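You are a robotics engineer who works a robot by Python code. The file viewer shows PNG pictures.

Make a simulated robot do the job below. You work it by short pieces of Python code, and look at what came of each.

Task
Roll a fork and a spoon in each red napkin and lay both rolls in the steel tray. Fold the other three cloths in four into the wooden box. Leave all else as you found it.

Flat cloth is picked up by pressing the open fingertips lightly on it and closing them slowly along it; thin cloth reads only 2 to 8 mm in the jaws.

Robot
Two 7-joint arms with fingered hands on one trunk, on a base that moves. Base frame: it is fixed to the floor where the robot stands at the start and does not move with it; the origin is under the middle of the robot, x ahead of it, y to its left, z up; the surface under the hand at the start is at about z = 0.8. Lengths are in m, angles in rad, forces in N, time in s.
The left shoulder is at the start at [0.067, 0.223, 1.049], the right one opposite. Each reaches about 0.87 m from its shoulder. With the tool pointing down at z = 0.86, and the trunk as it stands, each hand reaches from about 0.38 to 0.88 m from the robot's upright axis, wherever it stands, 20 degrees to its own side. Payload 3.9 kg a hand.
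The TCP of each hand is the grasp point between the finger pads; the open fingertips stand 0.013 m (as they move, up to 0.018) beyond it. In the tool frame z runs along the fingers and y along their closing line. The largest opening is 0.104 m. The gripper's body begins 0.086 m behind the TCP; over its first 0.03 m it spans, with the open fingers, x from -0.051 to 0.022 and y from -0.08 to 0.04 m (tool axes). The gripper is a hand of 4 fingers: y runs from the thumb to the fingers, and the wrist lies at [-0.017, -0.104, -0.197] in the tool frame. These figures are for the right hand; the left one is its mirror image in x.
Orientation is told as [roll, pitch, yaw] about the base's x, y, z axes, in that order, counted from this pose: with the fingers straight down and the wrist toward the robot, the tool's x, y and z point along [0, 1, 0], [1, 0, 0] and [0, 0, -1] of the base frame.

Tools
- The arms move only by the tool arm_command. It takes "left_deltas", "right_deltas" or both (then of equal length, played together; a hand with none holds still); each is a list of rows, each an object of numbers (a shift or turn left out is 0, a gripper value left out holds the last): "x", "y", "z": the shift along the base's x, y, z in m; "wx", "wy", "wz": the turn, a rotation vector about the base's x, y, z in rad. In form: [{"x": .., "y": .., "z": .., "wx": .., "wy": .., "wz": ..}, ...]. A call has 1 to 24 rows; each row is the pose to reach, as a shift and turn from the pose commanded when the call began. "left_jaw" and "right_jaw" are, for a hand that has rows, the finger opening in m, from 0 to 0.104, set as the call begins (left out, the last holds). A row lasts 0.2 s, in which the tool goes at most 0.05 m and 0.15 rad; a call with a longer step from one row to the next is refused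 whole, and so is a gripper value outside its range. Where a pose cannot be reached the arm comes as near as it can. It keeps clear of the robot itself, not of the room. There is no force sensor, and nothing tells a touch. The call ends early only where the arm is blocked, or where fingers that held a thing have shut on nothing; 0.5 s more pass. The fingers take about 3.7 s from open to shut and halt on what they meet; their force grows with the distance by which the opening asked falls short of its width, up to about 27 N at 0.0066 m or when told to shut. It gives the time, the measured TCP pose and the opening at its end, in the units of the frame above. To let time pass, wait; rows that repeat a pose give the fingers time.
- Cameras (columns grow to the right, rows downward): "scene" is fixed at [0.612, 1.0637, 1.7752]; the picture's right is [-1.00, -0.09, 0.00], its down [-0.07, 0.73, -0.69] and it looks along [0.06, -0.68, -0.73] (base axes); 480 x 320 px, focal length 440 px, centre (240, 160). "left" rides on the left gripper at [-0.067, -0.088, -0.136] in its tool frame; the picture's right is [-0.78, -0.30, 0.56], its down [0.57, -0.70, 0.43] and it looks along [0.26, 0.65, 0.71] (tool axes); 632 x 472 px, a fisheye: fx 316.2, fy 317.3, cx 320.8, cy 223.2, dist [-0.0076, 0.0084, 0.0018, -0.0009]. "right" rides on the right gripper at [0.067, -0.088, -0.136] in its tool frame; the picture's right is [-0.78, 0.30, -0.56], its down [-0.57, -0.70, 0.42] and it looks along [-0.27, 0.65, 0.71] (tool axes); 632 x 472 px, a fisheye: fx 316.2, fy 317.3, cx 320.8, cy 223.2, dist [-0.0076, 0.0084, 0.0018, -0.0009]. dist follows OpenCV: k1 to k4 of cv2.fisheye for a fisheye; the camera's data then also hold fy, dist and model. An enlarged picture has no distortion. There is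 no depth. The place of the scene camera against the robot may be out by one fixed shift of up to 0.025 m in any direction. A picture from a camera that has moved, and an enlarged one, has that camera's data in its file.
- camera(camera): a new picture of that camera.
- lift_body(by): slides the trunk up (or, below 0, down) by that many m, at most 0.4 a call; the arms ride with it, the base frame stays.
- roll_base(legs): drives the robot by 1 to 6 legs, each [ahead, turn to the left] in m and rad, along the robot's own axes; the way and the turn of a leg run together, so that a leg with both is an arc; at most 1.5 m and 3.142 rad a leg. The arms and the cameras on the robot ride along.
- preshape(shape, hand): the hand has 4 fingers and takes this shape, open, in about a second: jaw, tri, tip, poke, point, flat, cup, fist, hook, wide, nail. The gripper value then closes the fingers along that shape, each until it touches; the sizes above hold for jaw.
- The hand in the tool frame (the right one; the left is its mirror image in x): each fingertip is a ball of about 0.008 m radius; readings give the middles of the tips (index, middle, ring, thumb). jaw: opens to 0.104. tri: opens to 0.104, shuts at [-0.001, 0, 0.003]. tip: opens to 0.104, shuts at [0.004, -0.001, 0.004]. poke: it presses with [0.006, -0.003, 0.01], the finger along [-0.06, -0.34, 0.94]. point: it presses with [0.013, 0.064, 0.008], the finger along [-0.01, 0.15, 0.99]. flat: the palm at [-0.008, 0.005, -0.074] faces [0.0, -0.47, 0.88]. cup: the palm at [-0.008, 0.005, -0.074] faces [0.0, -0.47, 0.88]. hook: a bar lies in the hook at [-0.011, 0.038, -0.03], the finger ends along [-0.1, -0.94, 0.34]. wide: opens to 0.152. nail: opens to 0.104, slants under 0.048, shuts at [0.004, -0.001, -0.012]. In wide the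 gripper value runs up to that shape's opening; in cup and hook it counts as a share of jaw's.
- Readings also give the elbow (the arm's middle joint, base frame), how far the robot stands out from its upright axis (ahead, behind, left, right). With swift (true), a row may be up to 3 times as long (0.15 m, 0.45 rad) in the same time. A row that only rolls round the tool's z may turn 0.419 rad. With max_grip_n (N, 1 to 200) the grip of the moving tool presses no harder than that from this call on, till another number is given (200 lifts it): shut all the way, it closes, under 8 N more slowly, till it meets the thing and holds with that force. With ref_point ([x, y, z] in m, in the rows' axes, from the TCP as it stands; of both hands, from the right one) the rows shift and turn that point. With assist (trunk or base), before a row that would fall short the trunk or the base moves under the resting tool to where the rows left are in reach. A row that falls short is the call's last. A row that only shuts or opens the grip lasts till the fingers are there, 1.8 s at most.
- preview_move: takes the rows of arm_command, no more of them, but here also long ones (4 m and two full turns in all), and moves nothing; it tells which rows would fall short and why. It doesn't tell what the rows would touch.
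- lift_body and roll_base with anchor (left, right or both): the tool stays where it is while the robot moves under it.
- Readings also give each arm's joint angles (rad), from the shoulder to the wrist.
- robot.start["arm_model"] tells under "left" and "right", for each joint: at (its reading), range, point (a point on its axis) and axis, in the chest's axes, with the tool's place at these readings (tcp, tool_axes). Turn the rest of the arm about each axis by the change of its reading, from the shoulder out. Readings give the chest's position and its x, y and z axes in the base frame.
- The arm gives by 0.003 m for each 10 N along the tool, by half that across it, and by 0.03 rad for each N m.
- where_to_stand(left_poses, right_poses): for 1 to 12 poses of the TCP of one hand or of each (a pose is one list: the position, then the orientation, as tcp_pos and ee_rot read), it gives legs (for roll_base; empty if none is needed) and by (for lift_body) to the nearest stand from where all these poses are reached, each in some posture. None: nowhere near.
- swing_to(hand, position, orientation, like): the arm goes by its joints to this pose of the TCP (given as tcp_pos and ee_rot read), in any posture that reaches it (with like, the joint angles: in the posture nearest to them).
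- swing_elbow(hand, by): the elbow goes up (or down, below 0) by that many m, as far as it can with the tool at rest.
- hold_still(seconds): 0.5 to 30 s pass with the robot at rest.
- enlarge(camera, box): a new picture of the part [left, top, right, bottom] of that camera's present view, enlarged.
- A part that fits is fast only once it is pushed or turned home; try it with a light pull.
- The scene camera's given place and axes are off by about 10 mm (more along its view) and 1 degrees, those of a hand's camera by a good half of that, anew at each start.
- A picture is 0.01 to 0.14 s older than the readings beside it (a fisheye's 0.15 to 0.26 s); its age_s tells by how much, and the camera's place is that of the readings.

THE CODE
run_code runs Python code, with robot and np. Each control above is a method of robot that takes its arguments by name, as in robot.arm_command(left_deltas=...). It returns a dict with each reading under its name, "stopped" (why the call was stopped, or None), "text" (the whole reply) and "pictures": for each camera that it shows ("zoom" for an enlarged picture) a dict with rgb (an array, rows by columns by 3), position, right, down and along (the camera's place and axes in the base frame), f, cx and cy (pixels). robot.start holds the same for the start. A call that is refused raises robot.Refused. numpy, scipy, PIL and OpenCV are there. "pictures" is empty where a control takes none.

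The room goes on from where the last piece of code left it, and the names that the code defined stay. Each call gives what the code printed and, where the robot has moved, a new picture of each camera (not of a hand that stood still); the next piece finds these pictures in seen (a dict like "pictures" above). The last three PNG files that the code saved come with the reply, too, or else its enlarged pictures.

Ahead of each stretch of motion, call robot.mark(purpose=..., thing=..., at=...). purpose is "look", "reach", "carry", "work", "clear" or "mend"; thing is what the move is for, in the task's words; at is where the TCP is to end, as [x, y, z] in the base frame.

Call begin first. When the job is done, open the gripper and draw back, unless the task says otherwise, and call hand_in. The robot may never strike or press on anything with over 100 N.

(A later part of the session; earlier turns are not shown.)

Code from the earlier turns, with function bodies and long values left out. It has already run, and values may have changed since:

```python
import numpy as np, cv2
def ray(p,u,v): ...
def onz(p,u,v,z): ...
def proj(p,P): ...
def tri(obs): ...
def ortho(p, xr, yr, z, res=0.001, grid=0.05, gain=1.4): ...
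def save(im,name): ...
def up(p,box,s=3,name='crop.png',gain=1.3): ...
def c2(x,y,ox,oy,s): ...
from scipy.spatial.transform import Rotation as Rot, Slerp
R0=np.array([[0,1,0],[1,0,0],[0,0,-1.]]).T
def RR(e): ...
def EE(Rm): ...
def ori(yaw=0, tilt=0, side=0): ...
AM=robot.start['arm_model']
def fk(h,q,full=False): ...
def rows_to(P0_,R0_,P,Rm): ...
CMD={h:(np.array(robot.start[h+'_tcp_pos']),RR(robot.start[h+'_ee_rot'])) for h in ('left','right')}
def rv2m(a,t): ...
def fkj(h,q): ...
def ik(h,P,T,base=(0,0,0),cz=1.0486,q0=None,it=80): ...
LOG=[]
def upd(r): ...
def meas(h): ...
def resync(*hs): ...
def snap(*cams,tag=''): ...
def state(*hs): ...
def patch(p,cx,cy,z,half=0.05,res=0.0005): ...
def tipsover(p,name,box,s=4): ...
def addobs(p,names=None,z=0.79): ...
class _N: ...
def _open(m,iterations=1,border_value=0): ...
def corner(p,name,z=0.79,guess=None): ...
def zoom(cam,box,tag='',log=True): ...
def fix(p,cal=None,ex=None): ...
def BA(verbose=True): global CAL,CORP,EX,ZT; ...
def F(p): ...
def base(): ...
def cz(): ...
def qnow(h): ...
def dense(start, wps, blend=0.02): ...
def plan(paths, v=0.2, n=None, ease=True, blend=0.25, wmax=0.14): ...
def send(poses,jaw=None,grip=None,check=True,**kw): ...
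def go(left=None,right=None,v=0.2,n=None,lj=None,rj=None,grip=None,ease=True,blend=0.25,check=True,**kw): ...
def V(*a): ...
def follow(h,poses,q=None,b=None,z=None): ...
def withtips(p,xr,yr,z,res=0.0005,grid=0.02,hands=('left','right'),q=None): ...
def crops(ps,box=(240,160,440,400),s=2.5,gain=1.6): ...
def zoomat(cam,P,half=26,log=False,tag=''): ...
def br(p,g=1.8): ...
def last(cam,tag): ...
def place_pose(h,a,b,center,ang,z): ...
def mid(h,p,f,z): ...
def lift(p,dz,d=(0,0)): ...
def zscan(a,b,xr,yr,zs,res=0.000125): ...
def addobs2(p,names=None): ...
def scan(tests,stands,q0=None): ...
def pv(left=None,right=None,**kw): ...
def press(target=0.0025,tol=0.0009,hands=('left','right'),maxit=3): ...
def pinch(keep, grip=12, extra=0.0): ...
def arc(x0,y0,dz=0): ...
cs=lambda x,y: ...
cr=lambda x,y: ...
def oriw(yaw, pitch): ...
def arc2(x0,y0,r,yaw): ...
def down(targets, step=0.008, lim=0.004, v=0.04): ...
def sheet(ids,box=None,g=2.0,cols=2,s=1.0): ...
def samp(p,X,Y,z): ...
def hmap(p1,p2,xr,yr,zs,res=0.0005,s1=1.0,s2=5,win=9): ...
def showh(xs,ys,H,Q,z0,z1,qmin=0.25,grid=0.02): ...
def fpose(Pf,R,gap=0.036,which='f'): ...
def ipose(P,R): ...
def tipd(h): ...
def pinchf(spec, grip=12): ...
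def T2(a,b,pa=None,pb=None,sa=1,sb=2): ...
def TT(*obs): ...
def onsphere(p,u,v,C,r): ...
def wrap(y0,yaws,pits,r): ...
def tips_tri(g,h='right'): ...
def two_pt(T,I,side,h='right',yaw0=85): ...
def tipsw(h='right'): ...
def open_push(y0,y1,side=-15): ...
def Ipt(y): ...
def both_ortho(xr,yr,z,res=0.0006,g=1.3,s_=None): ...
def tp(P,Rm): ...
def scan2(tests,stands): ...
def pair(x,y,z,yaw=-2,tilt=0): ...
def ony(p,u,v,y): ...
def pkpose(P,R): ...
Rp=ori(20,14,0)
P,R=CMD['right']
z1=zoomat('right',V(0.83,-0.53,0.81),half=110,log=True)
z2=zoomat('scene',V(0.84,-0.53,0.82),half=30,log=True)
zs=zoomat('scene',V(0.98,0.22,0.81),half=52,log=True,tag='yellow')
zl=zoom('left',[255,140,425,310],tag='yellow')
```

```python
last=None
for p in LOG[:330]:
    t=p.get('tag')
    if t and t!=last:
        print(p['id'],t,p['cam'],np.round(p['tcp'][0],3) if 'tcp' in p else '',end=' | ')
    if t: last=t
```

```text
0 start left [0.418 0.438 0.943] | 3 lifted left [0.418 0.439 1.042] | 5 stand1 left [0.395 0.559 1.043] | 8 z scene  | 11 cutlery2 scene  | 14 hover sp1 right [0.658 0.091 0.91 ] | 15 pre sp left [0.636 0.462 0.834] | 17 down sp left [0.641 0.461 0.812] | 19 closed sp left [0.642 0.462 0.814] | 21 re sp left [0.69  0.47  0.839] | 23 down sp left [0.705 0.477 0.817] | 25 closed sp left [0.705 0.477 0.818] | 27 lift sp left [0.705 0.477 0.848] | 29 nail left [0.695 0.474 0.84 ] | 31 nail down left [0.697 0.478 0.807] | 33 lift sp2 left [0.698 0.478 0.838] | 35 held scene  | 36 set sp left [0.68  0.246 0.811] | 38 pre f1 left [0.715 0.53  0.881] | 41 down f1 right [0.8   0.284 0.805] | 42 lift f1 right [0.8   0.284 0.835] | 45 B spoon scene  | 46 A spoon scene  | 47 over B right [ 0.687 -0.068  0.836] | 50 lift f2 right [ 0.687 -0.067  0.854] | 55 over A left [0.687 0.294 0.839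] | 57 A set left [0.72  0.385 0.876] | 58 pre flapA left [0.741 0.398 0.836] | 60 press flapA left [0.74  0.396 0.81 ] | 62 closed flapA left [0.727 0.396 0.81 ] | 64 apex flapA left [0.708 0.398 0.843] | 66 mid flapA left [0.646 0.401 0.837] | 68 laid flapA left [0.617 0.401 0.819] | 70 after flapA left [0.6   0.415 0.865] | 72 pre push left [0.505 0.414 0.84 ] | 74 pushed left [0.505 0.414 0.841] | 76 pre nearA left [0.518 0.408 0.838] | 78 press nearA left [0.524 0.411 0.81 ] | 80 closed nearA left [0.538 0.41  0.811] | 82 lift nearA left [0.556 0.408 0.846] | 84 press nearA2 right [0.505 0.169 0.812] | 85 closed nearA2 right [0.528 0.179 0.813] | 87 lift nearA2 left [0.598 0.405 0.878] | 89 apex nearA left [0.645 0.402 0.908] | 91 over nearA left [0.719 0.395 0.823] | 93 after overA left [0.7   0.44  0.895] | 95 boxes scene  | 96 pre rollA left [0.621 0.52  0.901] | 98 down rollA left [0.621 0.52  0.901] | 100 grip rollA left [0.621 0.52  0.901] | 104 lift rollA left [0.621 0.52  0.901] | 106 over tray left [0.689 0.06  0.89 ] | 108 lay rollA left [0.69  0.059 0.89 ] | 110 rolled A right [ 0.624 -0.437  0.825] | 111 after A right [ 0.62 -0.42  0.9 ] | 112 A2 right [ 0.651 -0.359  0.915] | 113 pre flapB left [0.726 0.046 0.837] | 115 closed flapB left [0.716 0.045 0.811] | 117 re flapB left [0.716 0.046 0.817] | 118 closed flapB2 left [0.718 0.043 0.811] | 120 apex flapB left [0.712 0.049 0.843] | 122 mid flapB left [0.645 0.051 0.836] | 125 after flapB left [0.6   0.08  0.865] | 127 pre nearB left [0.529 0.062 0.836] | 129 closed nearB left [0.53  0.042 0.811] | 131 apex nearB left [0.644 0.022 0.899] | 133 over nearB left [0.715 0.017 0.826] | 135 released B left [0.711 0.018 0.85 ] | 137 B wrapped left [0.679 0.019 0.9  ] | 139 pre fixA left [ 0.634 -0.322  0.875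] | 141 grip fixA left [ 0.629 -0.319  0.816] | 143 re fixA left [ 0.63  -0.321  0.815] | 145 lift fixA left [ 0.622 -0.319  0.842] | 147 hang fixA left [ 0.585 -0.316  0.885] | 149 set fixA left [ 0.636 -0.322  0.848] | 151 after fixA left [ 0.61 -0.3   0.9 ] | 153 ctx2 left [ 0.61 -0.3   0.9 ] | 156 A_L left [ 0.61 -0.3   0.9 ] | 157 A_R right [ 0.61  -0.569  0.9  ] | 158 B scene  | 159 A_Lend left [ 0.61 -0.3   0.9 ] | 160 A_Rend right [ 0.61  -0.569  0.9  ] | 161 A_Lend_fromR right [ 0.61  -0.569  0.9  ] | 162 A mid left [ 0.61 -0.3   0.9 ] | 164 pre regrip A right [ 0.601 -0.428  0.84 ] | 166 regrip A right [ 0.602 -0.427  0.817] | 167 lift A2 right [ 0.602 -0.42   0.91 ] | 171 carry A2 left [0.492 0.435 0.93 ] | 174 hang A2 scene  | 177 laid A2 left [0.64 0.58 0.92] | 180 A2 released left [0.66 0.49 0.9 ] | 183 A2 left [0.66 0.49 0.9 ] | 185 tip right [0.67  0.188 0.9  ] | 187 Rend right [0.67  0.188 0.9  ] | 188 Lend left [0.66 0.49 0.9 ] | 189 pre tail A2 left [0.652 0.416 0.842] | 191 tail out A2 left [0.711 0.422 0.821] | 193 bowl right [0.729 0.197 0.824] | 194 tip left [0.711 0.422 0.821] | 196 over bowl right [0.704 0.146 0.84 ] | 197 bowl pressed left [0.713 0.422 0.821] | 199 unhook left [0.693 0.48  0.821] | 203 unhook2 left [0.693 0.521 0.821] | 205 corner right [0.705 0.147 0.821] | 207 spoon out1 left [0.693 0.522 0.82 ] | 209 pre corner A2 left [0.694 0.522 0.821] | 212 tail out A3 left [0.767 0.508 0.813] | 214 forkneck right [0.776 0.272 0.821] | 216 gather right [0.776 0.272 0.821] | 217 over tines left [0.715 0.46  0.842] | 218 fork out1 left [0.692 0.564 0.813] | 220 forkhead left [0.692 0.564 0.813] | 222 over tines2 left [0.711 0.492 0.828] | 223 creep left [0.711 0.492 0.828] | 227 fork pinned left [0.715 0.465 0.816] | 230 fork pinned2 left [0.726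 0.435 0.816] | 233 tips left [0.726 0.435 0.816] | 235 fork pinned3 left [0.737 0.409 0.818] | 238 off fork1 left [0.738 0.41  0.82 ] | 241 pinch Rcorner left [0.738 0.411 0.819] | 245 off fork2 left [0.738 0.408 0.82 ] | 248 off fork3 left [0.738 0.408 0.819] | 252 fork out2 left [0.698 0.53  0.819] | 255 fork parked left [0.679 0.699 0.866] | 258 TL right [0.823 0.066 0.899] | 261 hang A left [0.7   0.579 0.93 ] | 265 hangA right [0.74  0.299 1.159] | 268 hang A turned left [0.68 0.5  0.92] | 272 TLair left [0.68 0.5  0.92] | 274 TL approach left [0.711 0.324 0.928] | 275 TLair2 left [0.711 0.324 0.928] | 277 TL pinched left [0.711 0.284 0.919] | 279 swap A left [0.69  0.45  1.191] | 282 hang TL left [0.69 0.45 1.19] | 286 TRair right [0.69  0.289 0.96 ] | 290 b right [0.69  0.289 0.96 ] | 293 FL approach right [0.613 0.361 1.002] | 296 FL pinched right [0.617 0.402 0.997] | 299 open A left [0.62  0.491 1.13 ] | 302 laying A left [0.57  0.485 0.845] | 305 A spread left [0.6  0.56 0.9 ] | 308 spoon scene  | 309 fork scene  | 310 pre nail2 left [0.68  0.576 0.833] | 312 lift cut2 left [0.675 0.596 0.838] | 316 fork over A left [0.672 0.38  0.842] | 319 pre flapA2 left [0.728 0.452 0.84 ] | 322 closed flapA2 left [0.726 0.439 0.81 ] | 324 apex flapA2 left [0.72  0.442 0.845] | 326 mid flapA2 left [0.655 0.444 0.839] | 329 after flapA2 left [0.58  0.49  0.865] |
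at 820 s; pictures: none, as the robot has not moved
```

```python
for p in LOG[238:308]:
    print(p['id'],p['cam'][0],p.get('tag'),'Z' if p.get('zoom') else '',np.round(p['tcp'][0],3) if 'tcp' in p else '',np.round(Rot.from_matrix(p['tcp'][1]@R0.T).as_euler('ZYX',degrees=True)*[1,-1,1]) if 'tcp' in p else '',end=' | ')
ids=[p['id'] for p in LOG[258:308] if p['cam']=='scene']
print(ids)
save(sheet(ids[:12],g=1.5,cols=4,s=0.75),'a.png')
save(sheet(ids[12:24],g=1.5,cols=4,s=0.75),'b.png')
```

```text
238 l off fork1  [0.738 0.41  0.82 ] [25. 16. -0.] | 239 r off fork1  [0.779 0.177 0.821] [  0. -21.   1.] | 240 s off fork1    | 241 l pinch Rcorner  [0.738 0.411 0.819] [25. 16. -0.] | 242 r pinch Rcorner  [0.793 0.176 0.812] [  0. -12.   0.] | 243 s pinch Rcorner    | 244 r  Z [0.793 0.176 0.812] [  0. -12.   0.] | 245 l off fork2  [0.738 0.408 0.82 ] [25. 16. -0.] | 246 r off fork2  [0.815 0.094 0.875] [0. 0. 0.] | 247 s off fork2    | 248 l off fork3  [0.738 0.408 0.819] [25. 16. -0.] | 249 r off fork3  [0.822 0.064 0.899] [-0.  0.  0.] | 250 s off fork3    | 251 s  Z   | 252 l fork out2  [0.698 0.53  0.819] [30. 16.  0.] | 253 r fork out2  [0.823 0.065 0.899] [0. 0. 0.] | 254 s fork out2    | 255 l fork parked  [0.679 0.699 0.866] [38. 16.  0.] | 256 r fork parked  [0.823 0.066 0.899] [0. 0. 0.] | 257 s fork parked    | 258 r TL Z [0.823 0.066 0.899] [0. 0. 0.] | 259 s TL Z   | 260 r  Z [0.823 0.066 0.899] [0. 0. 0.] | 261 l hang A  [0.7   0.579 0.93 ] [ 8. 10.  0.] | 262 r hang A  [0.74  0.299 1.159] [-0. 15.  0.] | 263 s hang A    | 264 s  Z   | 265 r hangA Z [0.74  0.299 1.159] [-0. 15.  0.] | 266 l hangA Z [0.7   0.579 0.93 ] [ 8. 10.  0.] | 267 s  Z   | 268 l hang A turned  [0.68 0.5  0.92] [-10.   0. -25.] | 269 r hang A turned  [0.72  0.279 1.159] [90. 10.  0.]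 | 270 s hang A turned    | 271 s  Z   | 272 l TLair Z [0.68 0.5  0.92] [-10.   0. -25.] | 273 s TLair Z   | 274 l TL approach  [0.711 0.324 0.928] [  0.   0. -50.] | 275 l TLair2 Z [0.711 0.324 0.928] [  0.   0. -50.] | 276 s TLair2 Z   | 277 l TL pinched  [0.711 0.284 0.919] [ -0.   0. -50.] | 278 l  Z [0.711 0.284 0.919] [ -0.   0. -50.] | 279 l swap A  [0.69  0.45  1.191] [  0.  10. -15.] | 280 r swap A  [0.691 0.258 1.059] [10.  5. 15.] | 281 s swap A    | 282 l hang TL  [0.69 0.45 1.19] [  0.  10. -15.] | 283 r hang TL  [0.69  0.289 0.96 ] [-0.  0. 45.] | 284 s hang TL    | 285 s  Z   | 286 r TRair Z [0.69  0.289 0.96 ] [-0.  0. 45.] | 287 r TRair Z [0.69  0.289 0.96 ] [-0.  0. 45.] | 288 l TRair Z [0.69 0.45 1.19] [  0.  10. -15.] | 289 s  Z   | 290 r b Z [0.69  0.289 0.96 ] [-0.  0. 45.] | 291 l  Z [0.69 0.45 1.19] [  0.  10. -15.] | 292 r  Z [0.69  0.289 0.96 ] [-0.  0. 45.] | 293 r FL approach  [0.613 0.361 1.002] [-0.  0. 50.] | 294 l  Z [0.69 0.45 1.19] [  0.  10. -15.] | 295 r  Z [0.613 0.361 1.002] [-0.  0. 50.] | 296 r FL pinched  [0.617 0.402 0.997] [-0.  0. 50.] | 297 l  Z [0.69 0.45 1.19] [  0.  10. -15.] | 298 r  Z [0.617 0.402 0.997] [-0.  0. 50.] | 299 l open A  [0.62  0.491 1.13 ] [  5.   5. -15.] | 300 r open A  [0.62  0.274 1.13 ] [-5.  5. 20.] | 301 s open A    | 302 l laying A  [0.57  0.485 0.845] [18. 10.  0.] | 303 r laying A  [0.57  0.265 0.845] [-0. 12.  0.] | 304 s laying A    | 305 l A spread  [0.6  0.56 0.9 ] [10.  0. -0.] | 306 r A spread  [0.6   0.199 0.9  ] [ 0. -0. -0.] | 307 s A spread    | [259, 263, 264, 267, 270, 271, 273, 276, 281, 284, 285, 289, 301, 304, 307]
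at 820 s; pictures: a.png, b.png
```

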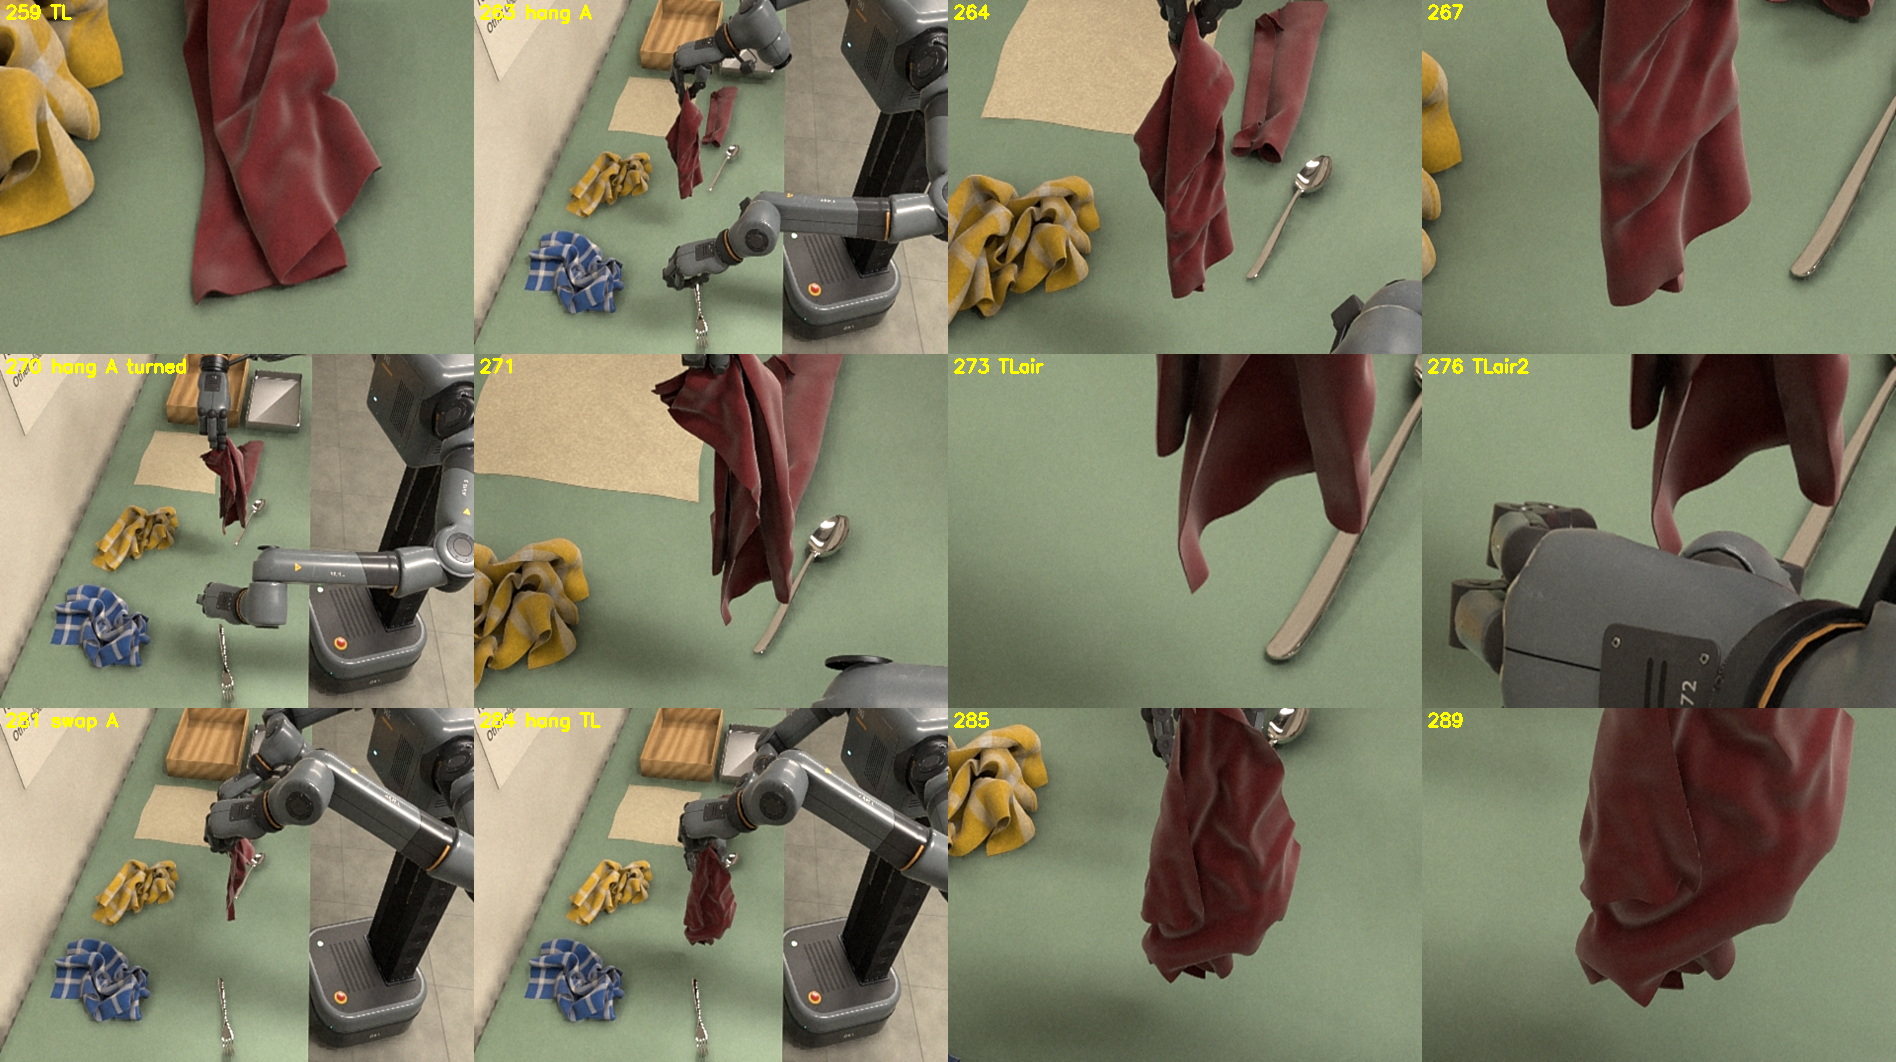

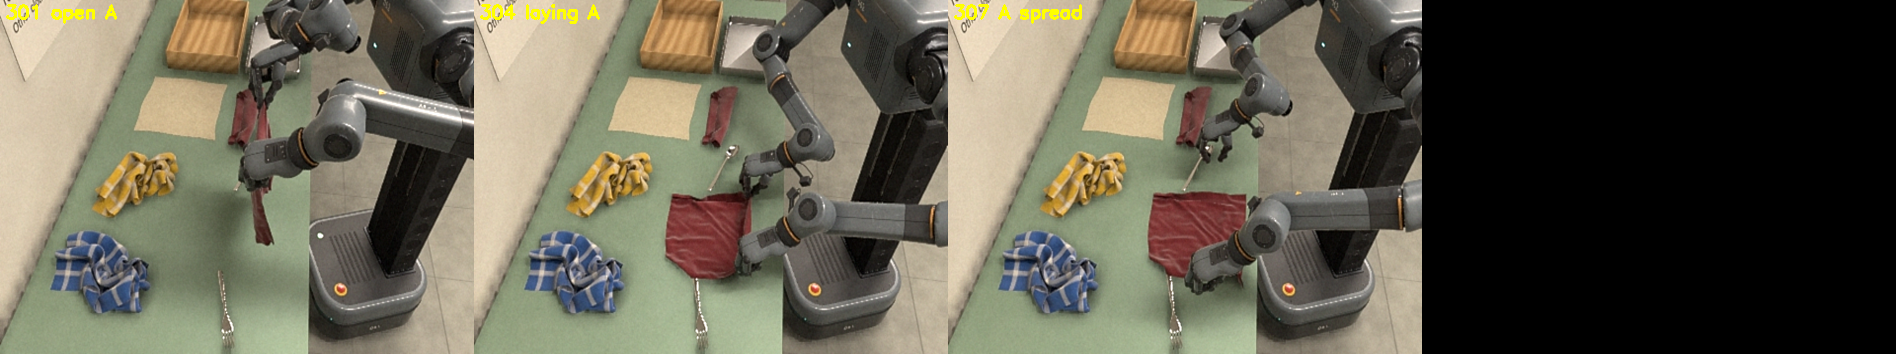

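```python
zs=LOG[664];zl=LOG[665]
for n_,a,b in (('A',(1130,357),(790,760)),('stripe bottom L',(1035,578),(400,938)),('stripe bottom R',(1076,548),(452,950)),('apex',(992,410),(430,722)),('tube end',(975,487),(262,855)),('fold2',(1082,460),(600,845))):
    print(n_,TT((zs,a[0]/2.6,a[1]/2.6),(zl,b[0]/1.6,b[1]/1.6)))
for n_,a in (('B',(890,620)),('e1',(888,562)),('C',(92,758)),('D',(130,547))):
    print(n_,onz(fix(zs),a[0]/2.6,a[1]/2.6,0.799).round(4))
z3=zoomat('scene',V(0.895,0.24,0.81),half=24,log=True,tag='yellowB')
save(cv2.resize(br(z3,1.4),None,fx=2.2,fy=2.2,interpolation=cv2.INTER_CUBIC),'a.png')
zb=zoomat('scene',V(0.99,0.50,0.81),half=62,log=True,tag='blue')
save(cv2.resize(br(zb,1.4),None,fx=2.6,fy=2.6,interpolation=cv2.INTER_CUBIC),'b.png')
save(ortho(fix(zb),(0.82,1.16),(0.35,0.66),0.803,res=0.00035,grid=0.02),'c.png')
print(AM['left']['range'],AM['right']['range'])
```

```text
A (array([0.8632, 0.176 , 0.798 ]), [0.0003, 0.0003])
stripe bottom L (array([0.8734, 0.2529, 0.8003]), [0.0004, 0.0004])
stripe bottom R (array([0.8649, 0.2436, 0.8017]), [0.0004, 0.0004])
apex (array([0.8882, 0.2217, 0.8265]), [0.0017, 0.0017])
tube end (array([0.8826, 0.2558, 0.8345]), [0.0008, 0.0008])
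fold2 (array([0.869 , 0.212 , 0.7982]), [0.0002, 0.0002])
B [0.9057 0.2684 0.799 ]
e1 [0.91   0.2501 0.799 ]
C [1.0837 0.3274 0.799 ]
D [1.0949 0.2618 0.799 ]
[[-1.15192, 2.96706], [-0.40143, 2.56563], [-2.56563, 2.56563], [0.03491, 2.51327], [-2.86234, 2.86234], [-2.00713, 2.00713], [-3.00197, 3.00197]] [[-1.15192, 2.96706], [-0.40143, 2.56563], [-2.56563, 2.56563], [0.03491, 2.51327], [-2.86234, 2.86234], [-2.00713, 2.00713], [-3.00197, 3.00197]]
at 820 s; pictures: a.png, b.png, c.png
```

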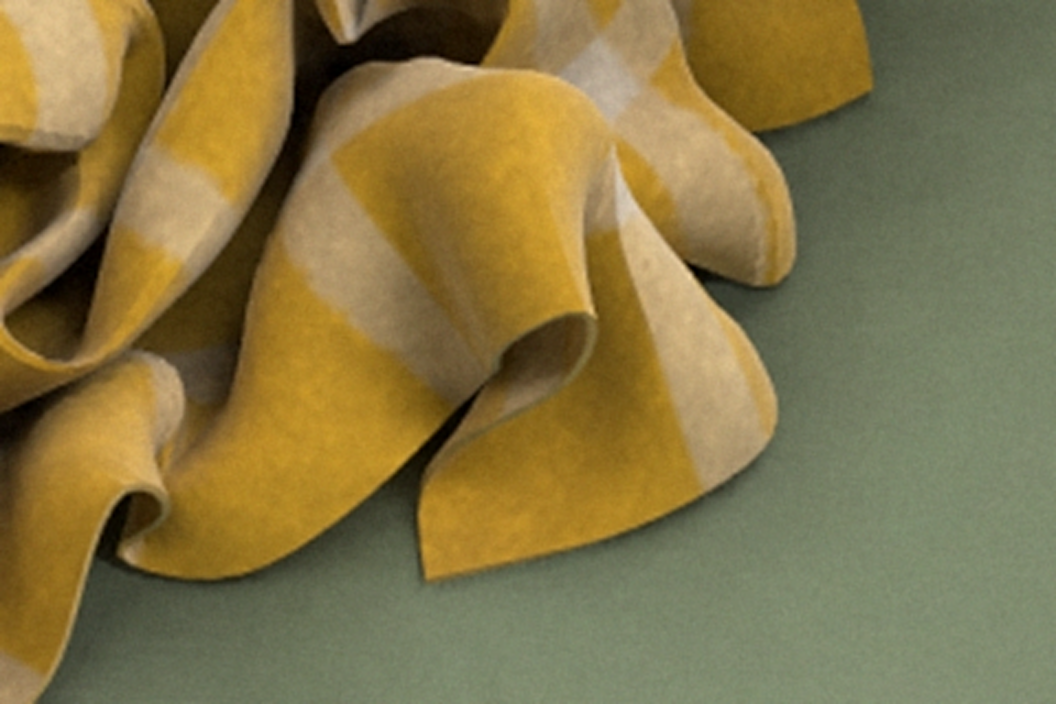

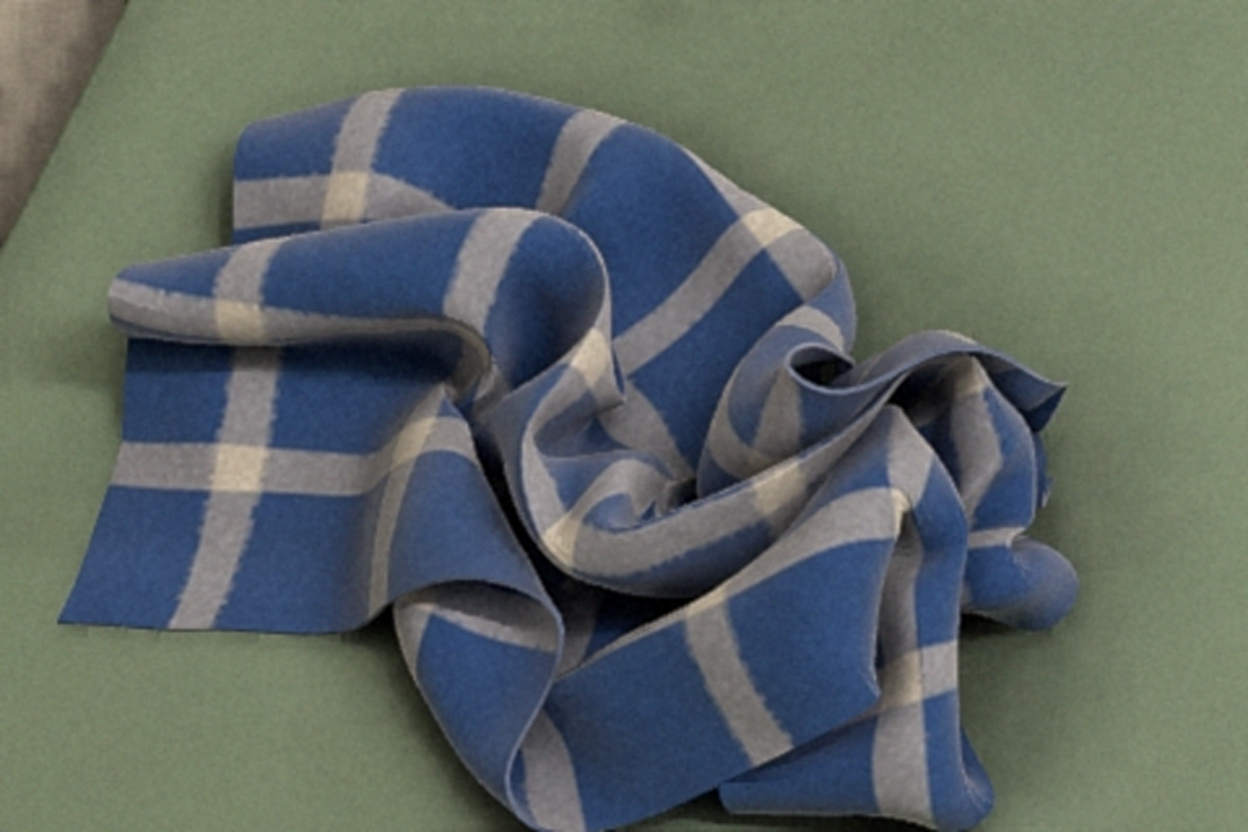

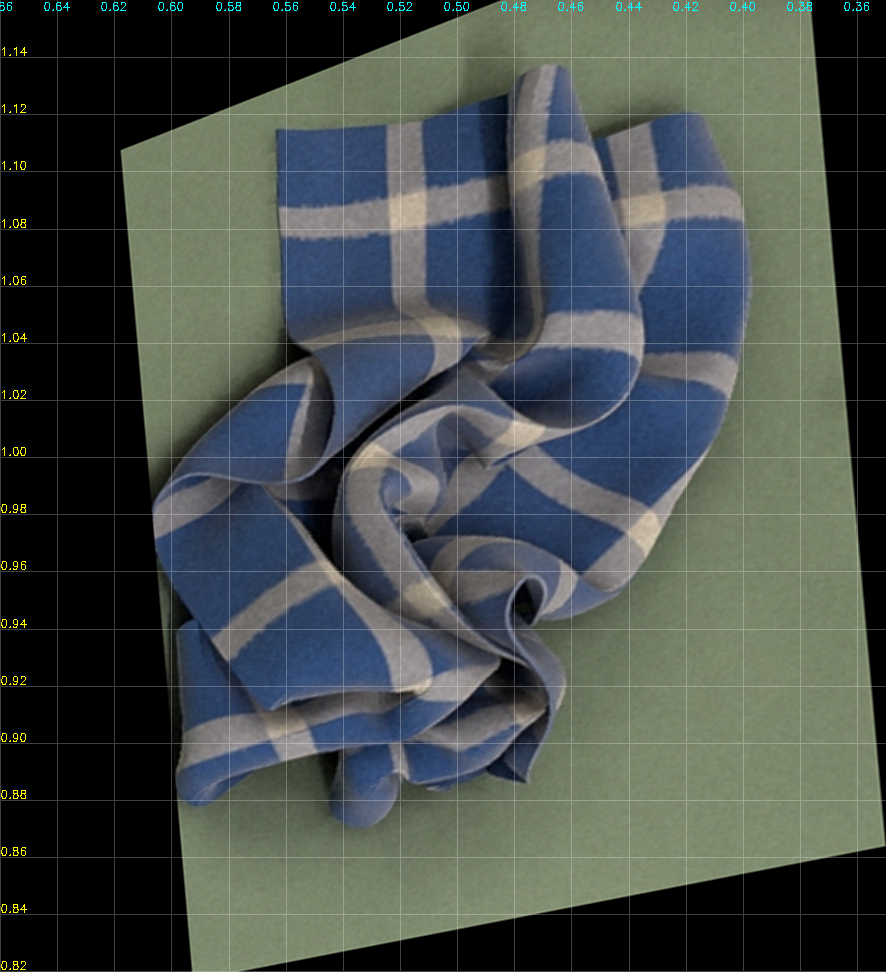

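```python
def pair(c,phi,sp,z,splay=0,tilt=0,side=0,ahead=0):
    a=np.radians(phi);d=V(np.cos(a),np.sin(a),0);l=V(-np.sin(a),np.cos(a),0);C=V(c[0],c[1],z)+d*ahead
    # tilt is about the pair's line, splay about the hand's own axis
    Rt=(Rot.from_euler('z',phi,degrees=True)*Rot.from_euler('y',-tilt,degrees=True)).as_matrix()
    return {'left':(C+l*sp/2,Rt@ori(-splay,0,-side)),'right':(C-l*sp/2,Rt@ori(splay,0,side))}
def chain(seq,b=None,z=None,q=None,names=None):
    for h in ('left','right'):
        qq=qnow(h) if q is None else q[h];o=h[0]+' '
        for i,p in enumerate(seq):
            if h not in p: o+='|      -      ';continue
            qq,e,m,el=ik(h,p[h][0],p[h][1],b or base(),z or cz(),qq)
            o+='|%s%.2f j4 %.1f '%('E%.0f '%(e*1000) if e>0.002 else 'm',m,qq[3])
        print(o)
print(base(),cz())
A0={'right':fpose((0.869,0.171,0.806),ori(45,10,0),0.0,'c'),'left':fpose((0.899,0.26,0.806),ori(-45,10,0),0.0,'c')}
A1={'right':(V(0.83,0.13,0.808),ori(45,0,0)),'left':(V(0.87,0.31,0.808),ori(-55,0,0))}
for c in ((0.70,0.05),(0.72,0.10),(0.70,-0.02)):
  for p1 in (45,35,55,-45):
    p2=p1-90 if p1>0 else p1+90
    seq=[A0,A1,pair((0.75,0.15),10,0.3,1.18,35,10),pair(c,p1,0.31,1.15,30,0,ahead=-0.10),pair(c,p1,0.31,0.98,30,0,ahead=0.13),pair(c,p1,0.31,0.82,30,12,ahead=-0.07),
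         pair(c,p2,0.125,0.81,18,0),pair(c,p2,0.125,1.05,18,15),pair((0.92,-0.39),-8,0.125,1.0,18,20),pair((0.80,-0.39),-8,0.125,0.83,18,25)]
    print(c,p1);chain(seq)
```

```text
(0.2308, -0.0774, 0.007) 1.2101
(0.7, 0.05) 45
l |m1.06 j4 1.1 |m0.83 j4 1.0 |m0.34 j4 2.2 |E232 0.03 j4 2.5 |E2 0.03 j4 2.5 |m0.12 j4 2.4 |m0.57 j4 1.9 |m0.25 j4 2.3 |m0.34 j4 0.8 |m0.33 j4 1.0 
r |m0.22 j4 0.6 |m0.47 j4 1.0 |m0.49 j4 2.0 |m0.46 j4 2.1 |m0.70 j4 1.0 |m0.63 j4 1.9 |m0.25 j4 1.6 |E41 0.03 j4 1.7 |m0.77 j4 1.7 |m0.60 j4 1.9 
(0.7, 0.05) 35
l |m1.06 j4 1.1 |m0.83 j4 1.0 |m0.34 j4 2.2 |E263 0.03 j4 2.5 |m0.15 j4 2.4 |m0.07 j4 2.4 |m0.65 j4 1.9 |m0.38 j4 2.1 |m0.34 j4 0.8 |m0.33 j4 1.0 
r |m0.22 j4 0.6 |m0.47 j4 1.0 |m0.49 j4 2.0 |m0.27 j4 2.2 |m0.88 j4 1.3 |m0.49 j4 2.0 |m0.17 j4 1.5 |E84 0.03 j4 1.6 |m0.77 j4 1.7 |m0.60 j4 1.9 
(0.7, 0.05) 55
l |m1.06 j4 1.1 |m0.83 j4 1.0 |m0.34 j4 2.2 |E176 0.03 j4 2.5 |E67 0.03 j4 2.5 |m0.22 j4 2.3 |m0.50 j4 2.0 |m0.15 j4 2.4 |m0.34 j4 0.8 |m0.33 j4 1.0 
r |m0.22 j4 0.6 |m0.47 j4 1.0 |m0.49 j4 2.0 |m0.68 j4 1.8 |m0.42 j4 0.5 |m0.84 j4 1.7 |m0.34 j4 1.7 |E3 0.03 j4 1.8 |m0.77 j4 1.7 |m0.60 j4 1.9 
(0.7, 0.05) -45
l |m1.06 j4 1.1 |m0.83 j4 1.0 |m0.34 j4 2.2 |m0.49 j4 1.8 |m0.73 j4 1.3 |m0.83 j4 1.7 |m0.39 j4 2.1 |m0.13 j4 2.4 |m0.31 j4 0.8 |m0.32 j4 1.0 
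r |m0.22 j4 0.6 |m0.47 j4 1.0 |m0.49 j4 2.0 |m0.12 j4 2.4 |E7 0.03 j4 2.5 |m0.03 j4 2.1 |m0.60 j4 1.7 |m0.34 j4 2.2 |m0.73 j4 1.8 |m0.77 j4 1.7 
(0.72, 0.1) 45
l |m1.06 j4 1.1 |m0.83 j4 1.0 |m0.34 j4 2.2 |E233 0.03 j4 2.5 |m0.15 j4 2.4 |m0.10 j4 2.4 |m0.68 j4 1.8 |m0.40 j4 2.1 |m0.34 j4 0.8 |m0.33 j4 1.0 
r |m0.22 j4 0.6 |m0.47 j4 1.0 |m0.49 j4 2.0 |m0.58 j4 1.9 |E7 0.40 j4 0.5 |m0.75 j4 1.8 |m0.22 j4 1.4 |E60 0.03 j4 1.5 |m0.76 j4 1.7 |m0.61 j4 1.9 
(0.72, 0.1) 35
l |m1.06 j4 1.1 |m0.83 j4 1.0 |m0.34 j4 2.2 |E210 0.03 j4 2.5 |m0.28 j4 2.2 |m0.10 j4 2.4 |m0.78 j4 1.7 |m0.52 j4 2.0 |m0.34 j4 0.8 |m0.33 j4 1.0 
r |m0.22 j4 0.6 |m0.47 j4 1.0 |m0.49 j4 2.0 |m0.38 j4 2.1 |m0.67 j4 1.0 |m0.60 j4 1.9 |m0.15 j4 1.3 |E107 0.03 j4 1.4 |m0.76 j4 1.8 |m0.61 j4 1.9 
(0.72, 0.1) 55
l |m1.06 j4 1.1 |m0.83 j4 1.0 |m0.34 j4 2.2 |E196 0.03 j4 2.5 |m0.03 j4 2.5 |m0.16 j4 2.4 |m0.59 j4 1.9 |m0.28 j4 2.2 |m0.34 j4 0.8 |m0.33 j4 1.0 
r |m0.22 j4 0.6 |m0.47 j4 1.0 |m0.49 j4 2.0 |m0.70 j4 1.7 |E40 0.20 j4 0.2 |E1265 0.03 j4 0.1 |E788 0.03 j4 0.1 |E944 0.23 j4 1.7 |E13 0.03 j4 1.5 |m0.24 j4 1.7 
(0.72, 0.1) -45
l |m1.06 j4 1.1 |m0.83 j4 1.0 |m0.34 j4 2.2 |m0.42 j4 1.6 |m0.66 j4 1.1 |m0.81 j4 1.5 |m0.39 j4 2.1 |m0.10 j4 2.4 |m0.31 j4 0.8 |m0.32 j4 1.0 
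r |m0.22 j4 0.6 |m0.47 j4 1.0 |m0.49 j4 2.0 |m0.32 j4 2.2 |m0.17 j4 2.3 |m0.12 j4 1.9 |m0.64 j4 1.5 |m0.51 j4 2.0 |m0.72 j4 1.8 |m0.76 j4 1.7 
(0.7, -0.02) 45
l |m1.06 j4 1.1 |m0.83 j4 1.0 |m0.34 j4 2.2 |E165 0.03 j4 2.5 |E25 0.03 j4 2.5 |E373 0.03 j4 2.5 |E284 0.03 j4 1.9 |m0.11 j4 2.1 |E543 0.03 j4 1.8 |E658 0.03 j4 2.2 
r |m0.22 j4 0.6 |m0.47 j4 1.0 |m0.49 j4 2.0 |m0.46 j4 2.1 |m0.88 j4 1.2 |m0.61 j4 1.9 |m0.34 j4 1.8 |E5 0.03 j4 1.9 |m0.78 j4 1.7 |m0.60 j4 1.9 
(0.7, -0.02) 35
l |m1.06 j4 1.1 |m0.83 j4 1.0 |m0.34 j4 2.2 |E213 0.03 j4 2.5 |m0.12 j4 2.4 |E289 0.03 j4 2.5 |E240 0.03 j4 1.9 |m0.03 j4 2.0 |E543 0.03 j4 1.8 |E658 0.03 j4 2.2 
r |m0.22 j4 0.6 |m0.47 j4 1.0 |m0.49 j4 2.0 |m0.27 j4 2.2 |m0.96 j4 1.4 |m0.44 j4 2.1 |m0.25 j4 1.7 |E40 0.03 j4 1.8 |m0.78 j4 1.7 |m0.60 j4 1.9 
(0.7, -0.02) 55
l |m1.06 j4 1.1 |m0.83 j4 1.0 |m0.34 j4 2.2 |E92 0.03 j4 2.5 |E96 0.03 j4 2.5 |E405 0.03 j4 2.5 |E274 0.03 j4 1.9 |m0.20 j4 2.2 |E543 0.03 j4 1.8 |E658 0.03 j4 2.2 
r |m0.22 j4 0.6 |m0.47 j4 1.0 |m0.49 j4 2.0 |m0.63 j4 1.8 |m0.72 j4 0.9 |m0.82 j4 1.7 |m0.44 j4 1.8 |m0.07 j4 2.0 |m0.78 j4 1.7 |m0.60 j4 1.9 
(0.7, -0.02) -45
l |m1.06 j4 1.1 |m0.83 j4 1.0 |m0.34 j4 2.2 |m0.56 j4 1.9 |m0.79 j4 1.3 |m0.71 j4 1.8 |m0.49 j4 2.0 |m0.11 j4 2.2 |m0.31 j4 0.8 |m0.32 j4 1.0 
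r |m0.22 j4 0.6 |m0.47 j4 1.0 |m0.49 j4 2.0 |E64 0.03 j4 2.5 |E56 0.03 j4 2.5 |m0.37 j4 2.0 |m0.68 j4 1.8 |m0.27 j4 2.2 |m0.74 j4 1.8 |m0.66 j4 1.9
at 820 s; pictures: none, as the robot has not moved
```

```python
def pvk(seq,hands=('left','right'),verbose=False):
    t=robot.preview_move(**{h+'_deltas':[rows_to(*CMD[h],*p[h]) for p in seq] for h in hands})['text']
    t='\n'.join(l for l in t.split('\n') if 'fingertips' not in l)
    return t if verbose else t[:230].replace('\n',' / ')
def mix(a,b): return {'left':a['left'],'right':b['right']}
H0=pair((0.78,0.1),5,0.31,1.15,30,10)
for c in ((0.80,0.0),(0.78,0.05),(0.82,0.05),(0.78,-0.04)):
  for p1 in (45,38,30):
    p2=p1-90
    seq=[H0,mix(pair(c,p1,0.31,1.14,15,-5,ahead=-0.11),pair(c,p1,0.31,1.14,15,10,ahead=-0.11)),
         mix(pair(c,p1,0.31,0.96,30,0,ahead=0.11),pair(c,p1,0.31,0.96,10,25,ahead=0.11)),pair(c,p1,0.31,0.82,30,10,ahead=-0.07),
         pair(c,p1-30,0.25,0.9,20,0),
         pair(c,p2,0.125,0.81,18,0),pair(c,p2+10,0.125,0.93,18,0),pair((0.85,-0.15),-20,0.125,1.05,18,15),pair((0.92,-0.39),-8,0.125,1.0,18,20),pair((0.80,-0.39),-8,0.125,0.83,18,25)]
    print(c,p1,pvk(seq))
```

```text
(0.8, 0.0) 45 left hand would fall short: row 2, 3, 4, 5, 6, 7, 8, 9, 10 (row 2: joint 1, 4 at its end (1 is at the shoulder); short by 0.117 m and 0.419 rad; another posture of the arm reaches the last pose; with assist the robot looks for a p
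(0.8, 0.0) 38 left hand would fall short: row 2, 3, 4, 5, 6, 7, 8, 9, 10 (row 2: joint 1, 4 at its end (1 is at the shoulder); short by 0.101 m and 0.349 rad; another posture of the arm reaches the last pose; with assist the robot looks for a p
(0.8, 0.0) 30 left hand would fall short: row 2, 3, 4, 5, 6, 7, 8, 9, 10 (row 2: joint 1, 4 at its end (1 is at the shoulder); short by 0.075 m and 0.262 rad; another posture of the arm reaches the last pose; with assist the robot looks for a p
(0.78, 0.05) 45 left hand would fall short: row 2, 3 (row 2: joint 4, 6 at its end (1 is at the shoulder); short by 0.141 m and 0.559 rad; another posture of the arm reaches the last pose; with assist the robot looks for a place from which the ro
(0.78, 0.05) 38 left hand would fall short: row 2, 3, 4, 5, 6, 7, 8, 9, 10 (row 2: joint 1, 4 at its end (1 is at the shoulder); short by 0.105 m and 0.401 rad; another posture of the arm reaches the last pose; with assist the robot looks for a p
(0.78, 0.05) 30 left hand would fall short: row 2, 3, 4, 5, 6, 7, 8, 9, 10 (row 2: joint 4 at its end (1 is at the shoulder); short by 0.086 m and 0.314 rad; another posture of the arm reaches the last pose; with assist the robot looks for a plac
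(0.82, 0.05) 45 left hand would fall short: row 2, 3, 4, 5, 6, 7, 8, 9, 10 (row 2: joint 1, 4 at its end (1 is at the shoulder); short by 0.064 m and 0.279 rad; another posture of the arm reaches the last pose; with assist the robot looks for a p
(0.82, 0.05) 38 left hand would fall short: row 2, 4, 5, 6, 7, 8, 9, 10 (row 2: joint 1, 4 at its end (1 is at the shoulder); short by 0.05 m and 0.209 rad; another posture of the arm reaches the last pose; with assist the robot looks for a place
(0.82, 0.05) 30 left hand would fall short: row 2, 4, 5, 6, 7, 8, 9, 10 (row 2: joint 1, 4 at its end (1 is at the shoulder); short by 0.024 m and 0.105 rad; another posture of the arm reaches the last pose; with assist the robot looks for a plac
(0.78, -0.04) 45 left hand would fall short: row 2, 3, 4, 5, 6, 7, 8, 9, 10 (row 2: joint 1, 4 at its end (1 is at the shoulder); short by 0.165 m and 0.506 rad; another posture of the arm reaches the last pose; with assist the robot looks for a p
(0.78, -0.04) 38 left hand would fall short: row 2, 3 (row 2: joint 4, 6 at its end (1 is at the shoulder); short by 0.171 m and 0.506 rad; another posture of the arm reaches the last pose; with assist the robot looks for a place from which the ro
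(0.78, -0.04) 30 left hand would fall short: row 2, 3, 4, 5, 6, 7, 8, 9, 10 (row 2: joint 1, 4 at its end (1 is at the shoulder); short by 0.119 m and 0.332 rad; another posture of the arm reaches the last pose; with assist the robot looks for a p
at 820 s; pictures: scene
```

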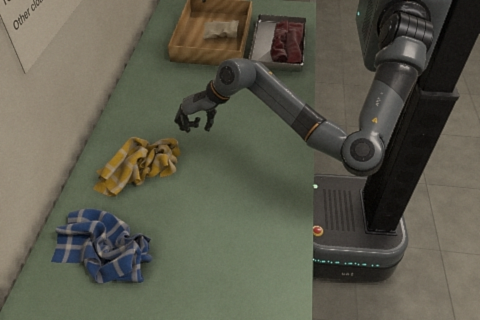

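```python
F0=pair((0.95,0.05),0,0.31,1.15,30,25);F1=pair((0.62,0.05),0,0.31,0.81,35,0);F2=pair((0.78,0.05),0,0.29,0.81,0,0)
print(pvk([F0,F1,F2]))
for c in ((0.76,0.0),(0.74,0.05),(0.78,0.05),(0.74,-0.04),(0.72,0.1)):
  for p1 in (45,38,30):
    p2=p1-90
    seq=[F0,F1,F2,pair((0.80,0.05),10,0.29,0.99,0,15),pair(c,p1,0.29,0.98,0,20,ahead=0.10),pair(c,p1,0.29,0.88,0,20,ahead=0.0),pair(c,p1,0.29,0.82,0,25,ahead=-0.075),
         pair(c,p1-30,0.25,0.9,20,0),
         pair(c,p2,0.125,0.81,18,0),pair(c,p2+10,0.125,0.93,18,0),pair((0.85,-0.15),-20,0.125,1.05,18,15),pair((0.92,-0.39),-8,0.125,1.0,18,20),pair((0.80,-0.39),-8,0.125,0.83,18,25)]
    print(c,p1,pvk(seq))
```

```text
every row is in reach
(0.76, 0.0) 45 every row is in reach
(0.76, 0.0) 38 every row is in reach
(0.76, 0.0) 30 every row is in reach
(0.74, 0.05) 45 every row is in reach
(0.74, 0.05) 38 every row is in reach
(0.74, 0.05) 30 every row is in reach
(0.78, 0.05) 45 every row is in reach
(0.78, 0.05) 38 every row is in reach
(0.78, 0.05) 30 every row is in reach
(0.74, -0.04) 45 every row is in reach
(0.74, -0.04) 38 every row is in reach
(0.74, -0.04) 30 every row is in reach
(0.72, 0.1) 45 every row is in reach
(0.72, 0.1) 38 every row is in reach
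(0.72, 0.1) 30 every row is in reach
at 820 s; pictures: scene
```

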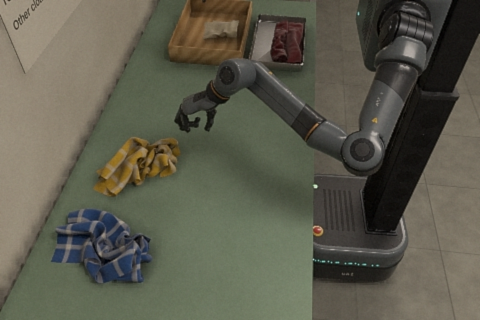

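```python
def ipose(h,P,R,gap=0.046):
    t=V(0.008 if h=='right' else -0.008,gap/2+0.0075,0.0037);return (V(*P)-R@t,R)
RA=ori(40,0,-8);RB=ori(-45,0,8)
print(RA@V(0.008,0.03,0.0037),RA@V(-0.011,0.031,0.0044),RA@V(0,-0.032,0.003))
Lw=[(V(0.84,0.27,0.92),ori(-25,0,4)),ipose('left',(0.899,0.262,0.865),RB)]
Rw=[(V(0.80,-0.15,0.96),ori(25,8,0)),ipose('right',(0.862,0.162,0.865),RA)]
pv(left=Lw+[ipose('left',(0.899,0.26,0.806),RB)],right=Rw+[ipose('right',(0.870,0.172,0.806),RA)])
```

```text
[ 0.0182  0.025  -0.0048] [ 0.0311  0.0111 -0.0028] [-0.0242 -0.0209 -0.003 ]
21 every row is in reach
at 820 s; pictures: scene
```

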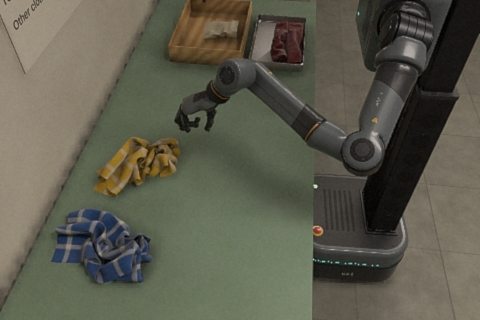

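```python
RA=ori(40,0,-10);RB=ori(-45,0,10)
robot.mark(purpose='reach',thing='two near corners of the yellow checked cloth',at=[0.845,0.14,0.86])
upd(robot.preshape(shape='tri',hand='right'))
Lw=[(V(0.83,0.27,0.92),ori(-25,0,4)),ipose('left',(0.897,0.268,0.862),RB)]
Rw=[(V(0.81,-0.12,0.95),ori(25,8,0)),ipose('right',(0.852,0.156,0.86),RA)]
go(left=Lw,right=Rw,v=0.22,lj=0.046,rj=0.046)
state('left','right');print(tipsw('left'),tipsw('right'))
s=snap('left','right',tag='yellow hover')
zl=zoomat('left',V(0.895,0.255,0.81),half=70,log=True);zr=zoomat('right',V(0.875,0.19,0.81),half=90,log=True)
save(np.hstack([br(zl,1.6),br(zr,1.6)]),'a.png')
save(both_ortho((0.80,0.98),(0.10,0.33),0.80,res=0.0003,g=1.2),'b.png')
z3=zoomat('scene',V(0.885,0.22,0.82),half=40,log=True)
save(cv2.resize(br(z3,1.4),None,fx=2,fy=2,interpolation=cv2.INTER_CUBIC),'c.png')
```

```text
t 824.5 stopped None base [0.2308, -0.0774, 0.007] chest z 1.2081
left pos [0.8807, 0.2942, 0.8676] err [ 0.0002 -0.0005  0.0006] rot [0.175, -0.005, -0.785] gap 0.044 q [0.485, 0.972, -0.414, 1.454, 1.283, -0.979, -0.642] elb [0.4409, 0.362, 1.0759]
   tips [[-0.0093, 0.0305, 0.004], [0.0105, 0.0312, 0.0043], [0.0305, -0.0071, -0.0546], [0.0, -0.0306, 0.003]]
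right pos [0.8332, 0.1302, 0.8652] err [-0.0001 -0.0007  0.0002] rot [-0.171, 0.003, 0.696] gap 0.0456 q [1.756, 0.042, -2.075, 1.189, 1.126, -0.567, 1.258] elb [0.5932, -0.19, 1.2371]
   tips [[0.0105, 0.0316, 0.0042], [-0.0108, 0.0315, 0.0038], [-0.0302, -0.0077, -0.0534], [0.0005, -0.0318, 0.0038]]
{'index': array([0.8963, 0.2666, 0.8622]), 'middle': array([0.9106, 0.28  , 0.8653]), 'ring': array([0.89  , 0.3139, 0.9266]), 'thumb': array([0.8594, 0.3162, 0.8645])} {'index': array([0.8513, 0.1578, 0.8592]), 'middle': array([0.8646, 0.1417, 0.8632]), 'ring': array([0.8407, 0.1095, 0.923 ]), 'thumb': array([0.8089, 0.1097, 0.8615])}
at 825 s; pictures: scene, right, left, a.png, b.png, c.png
```

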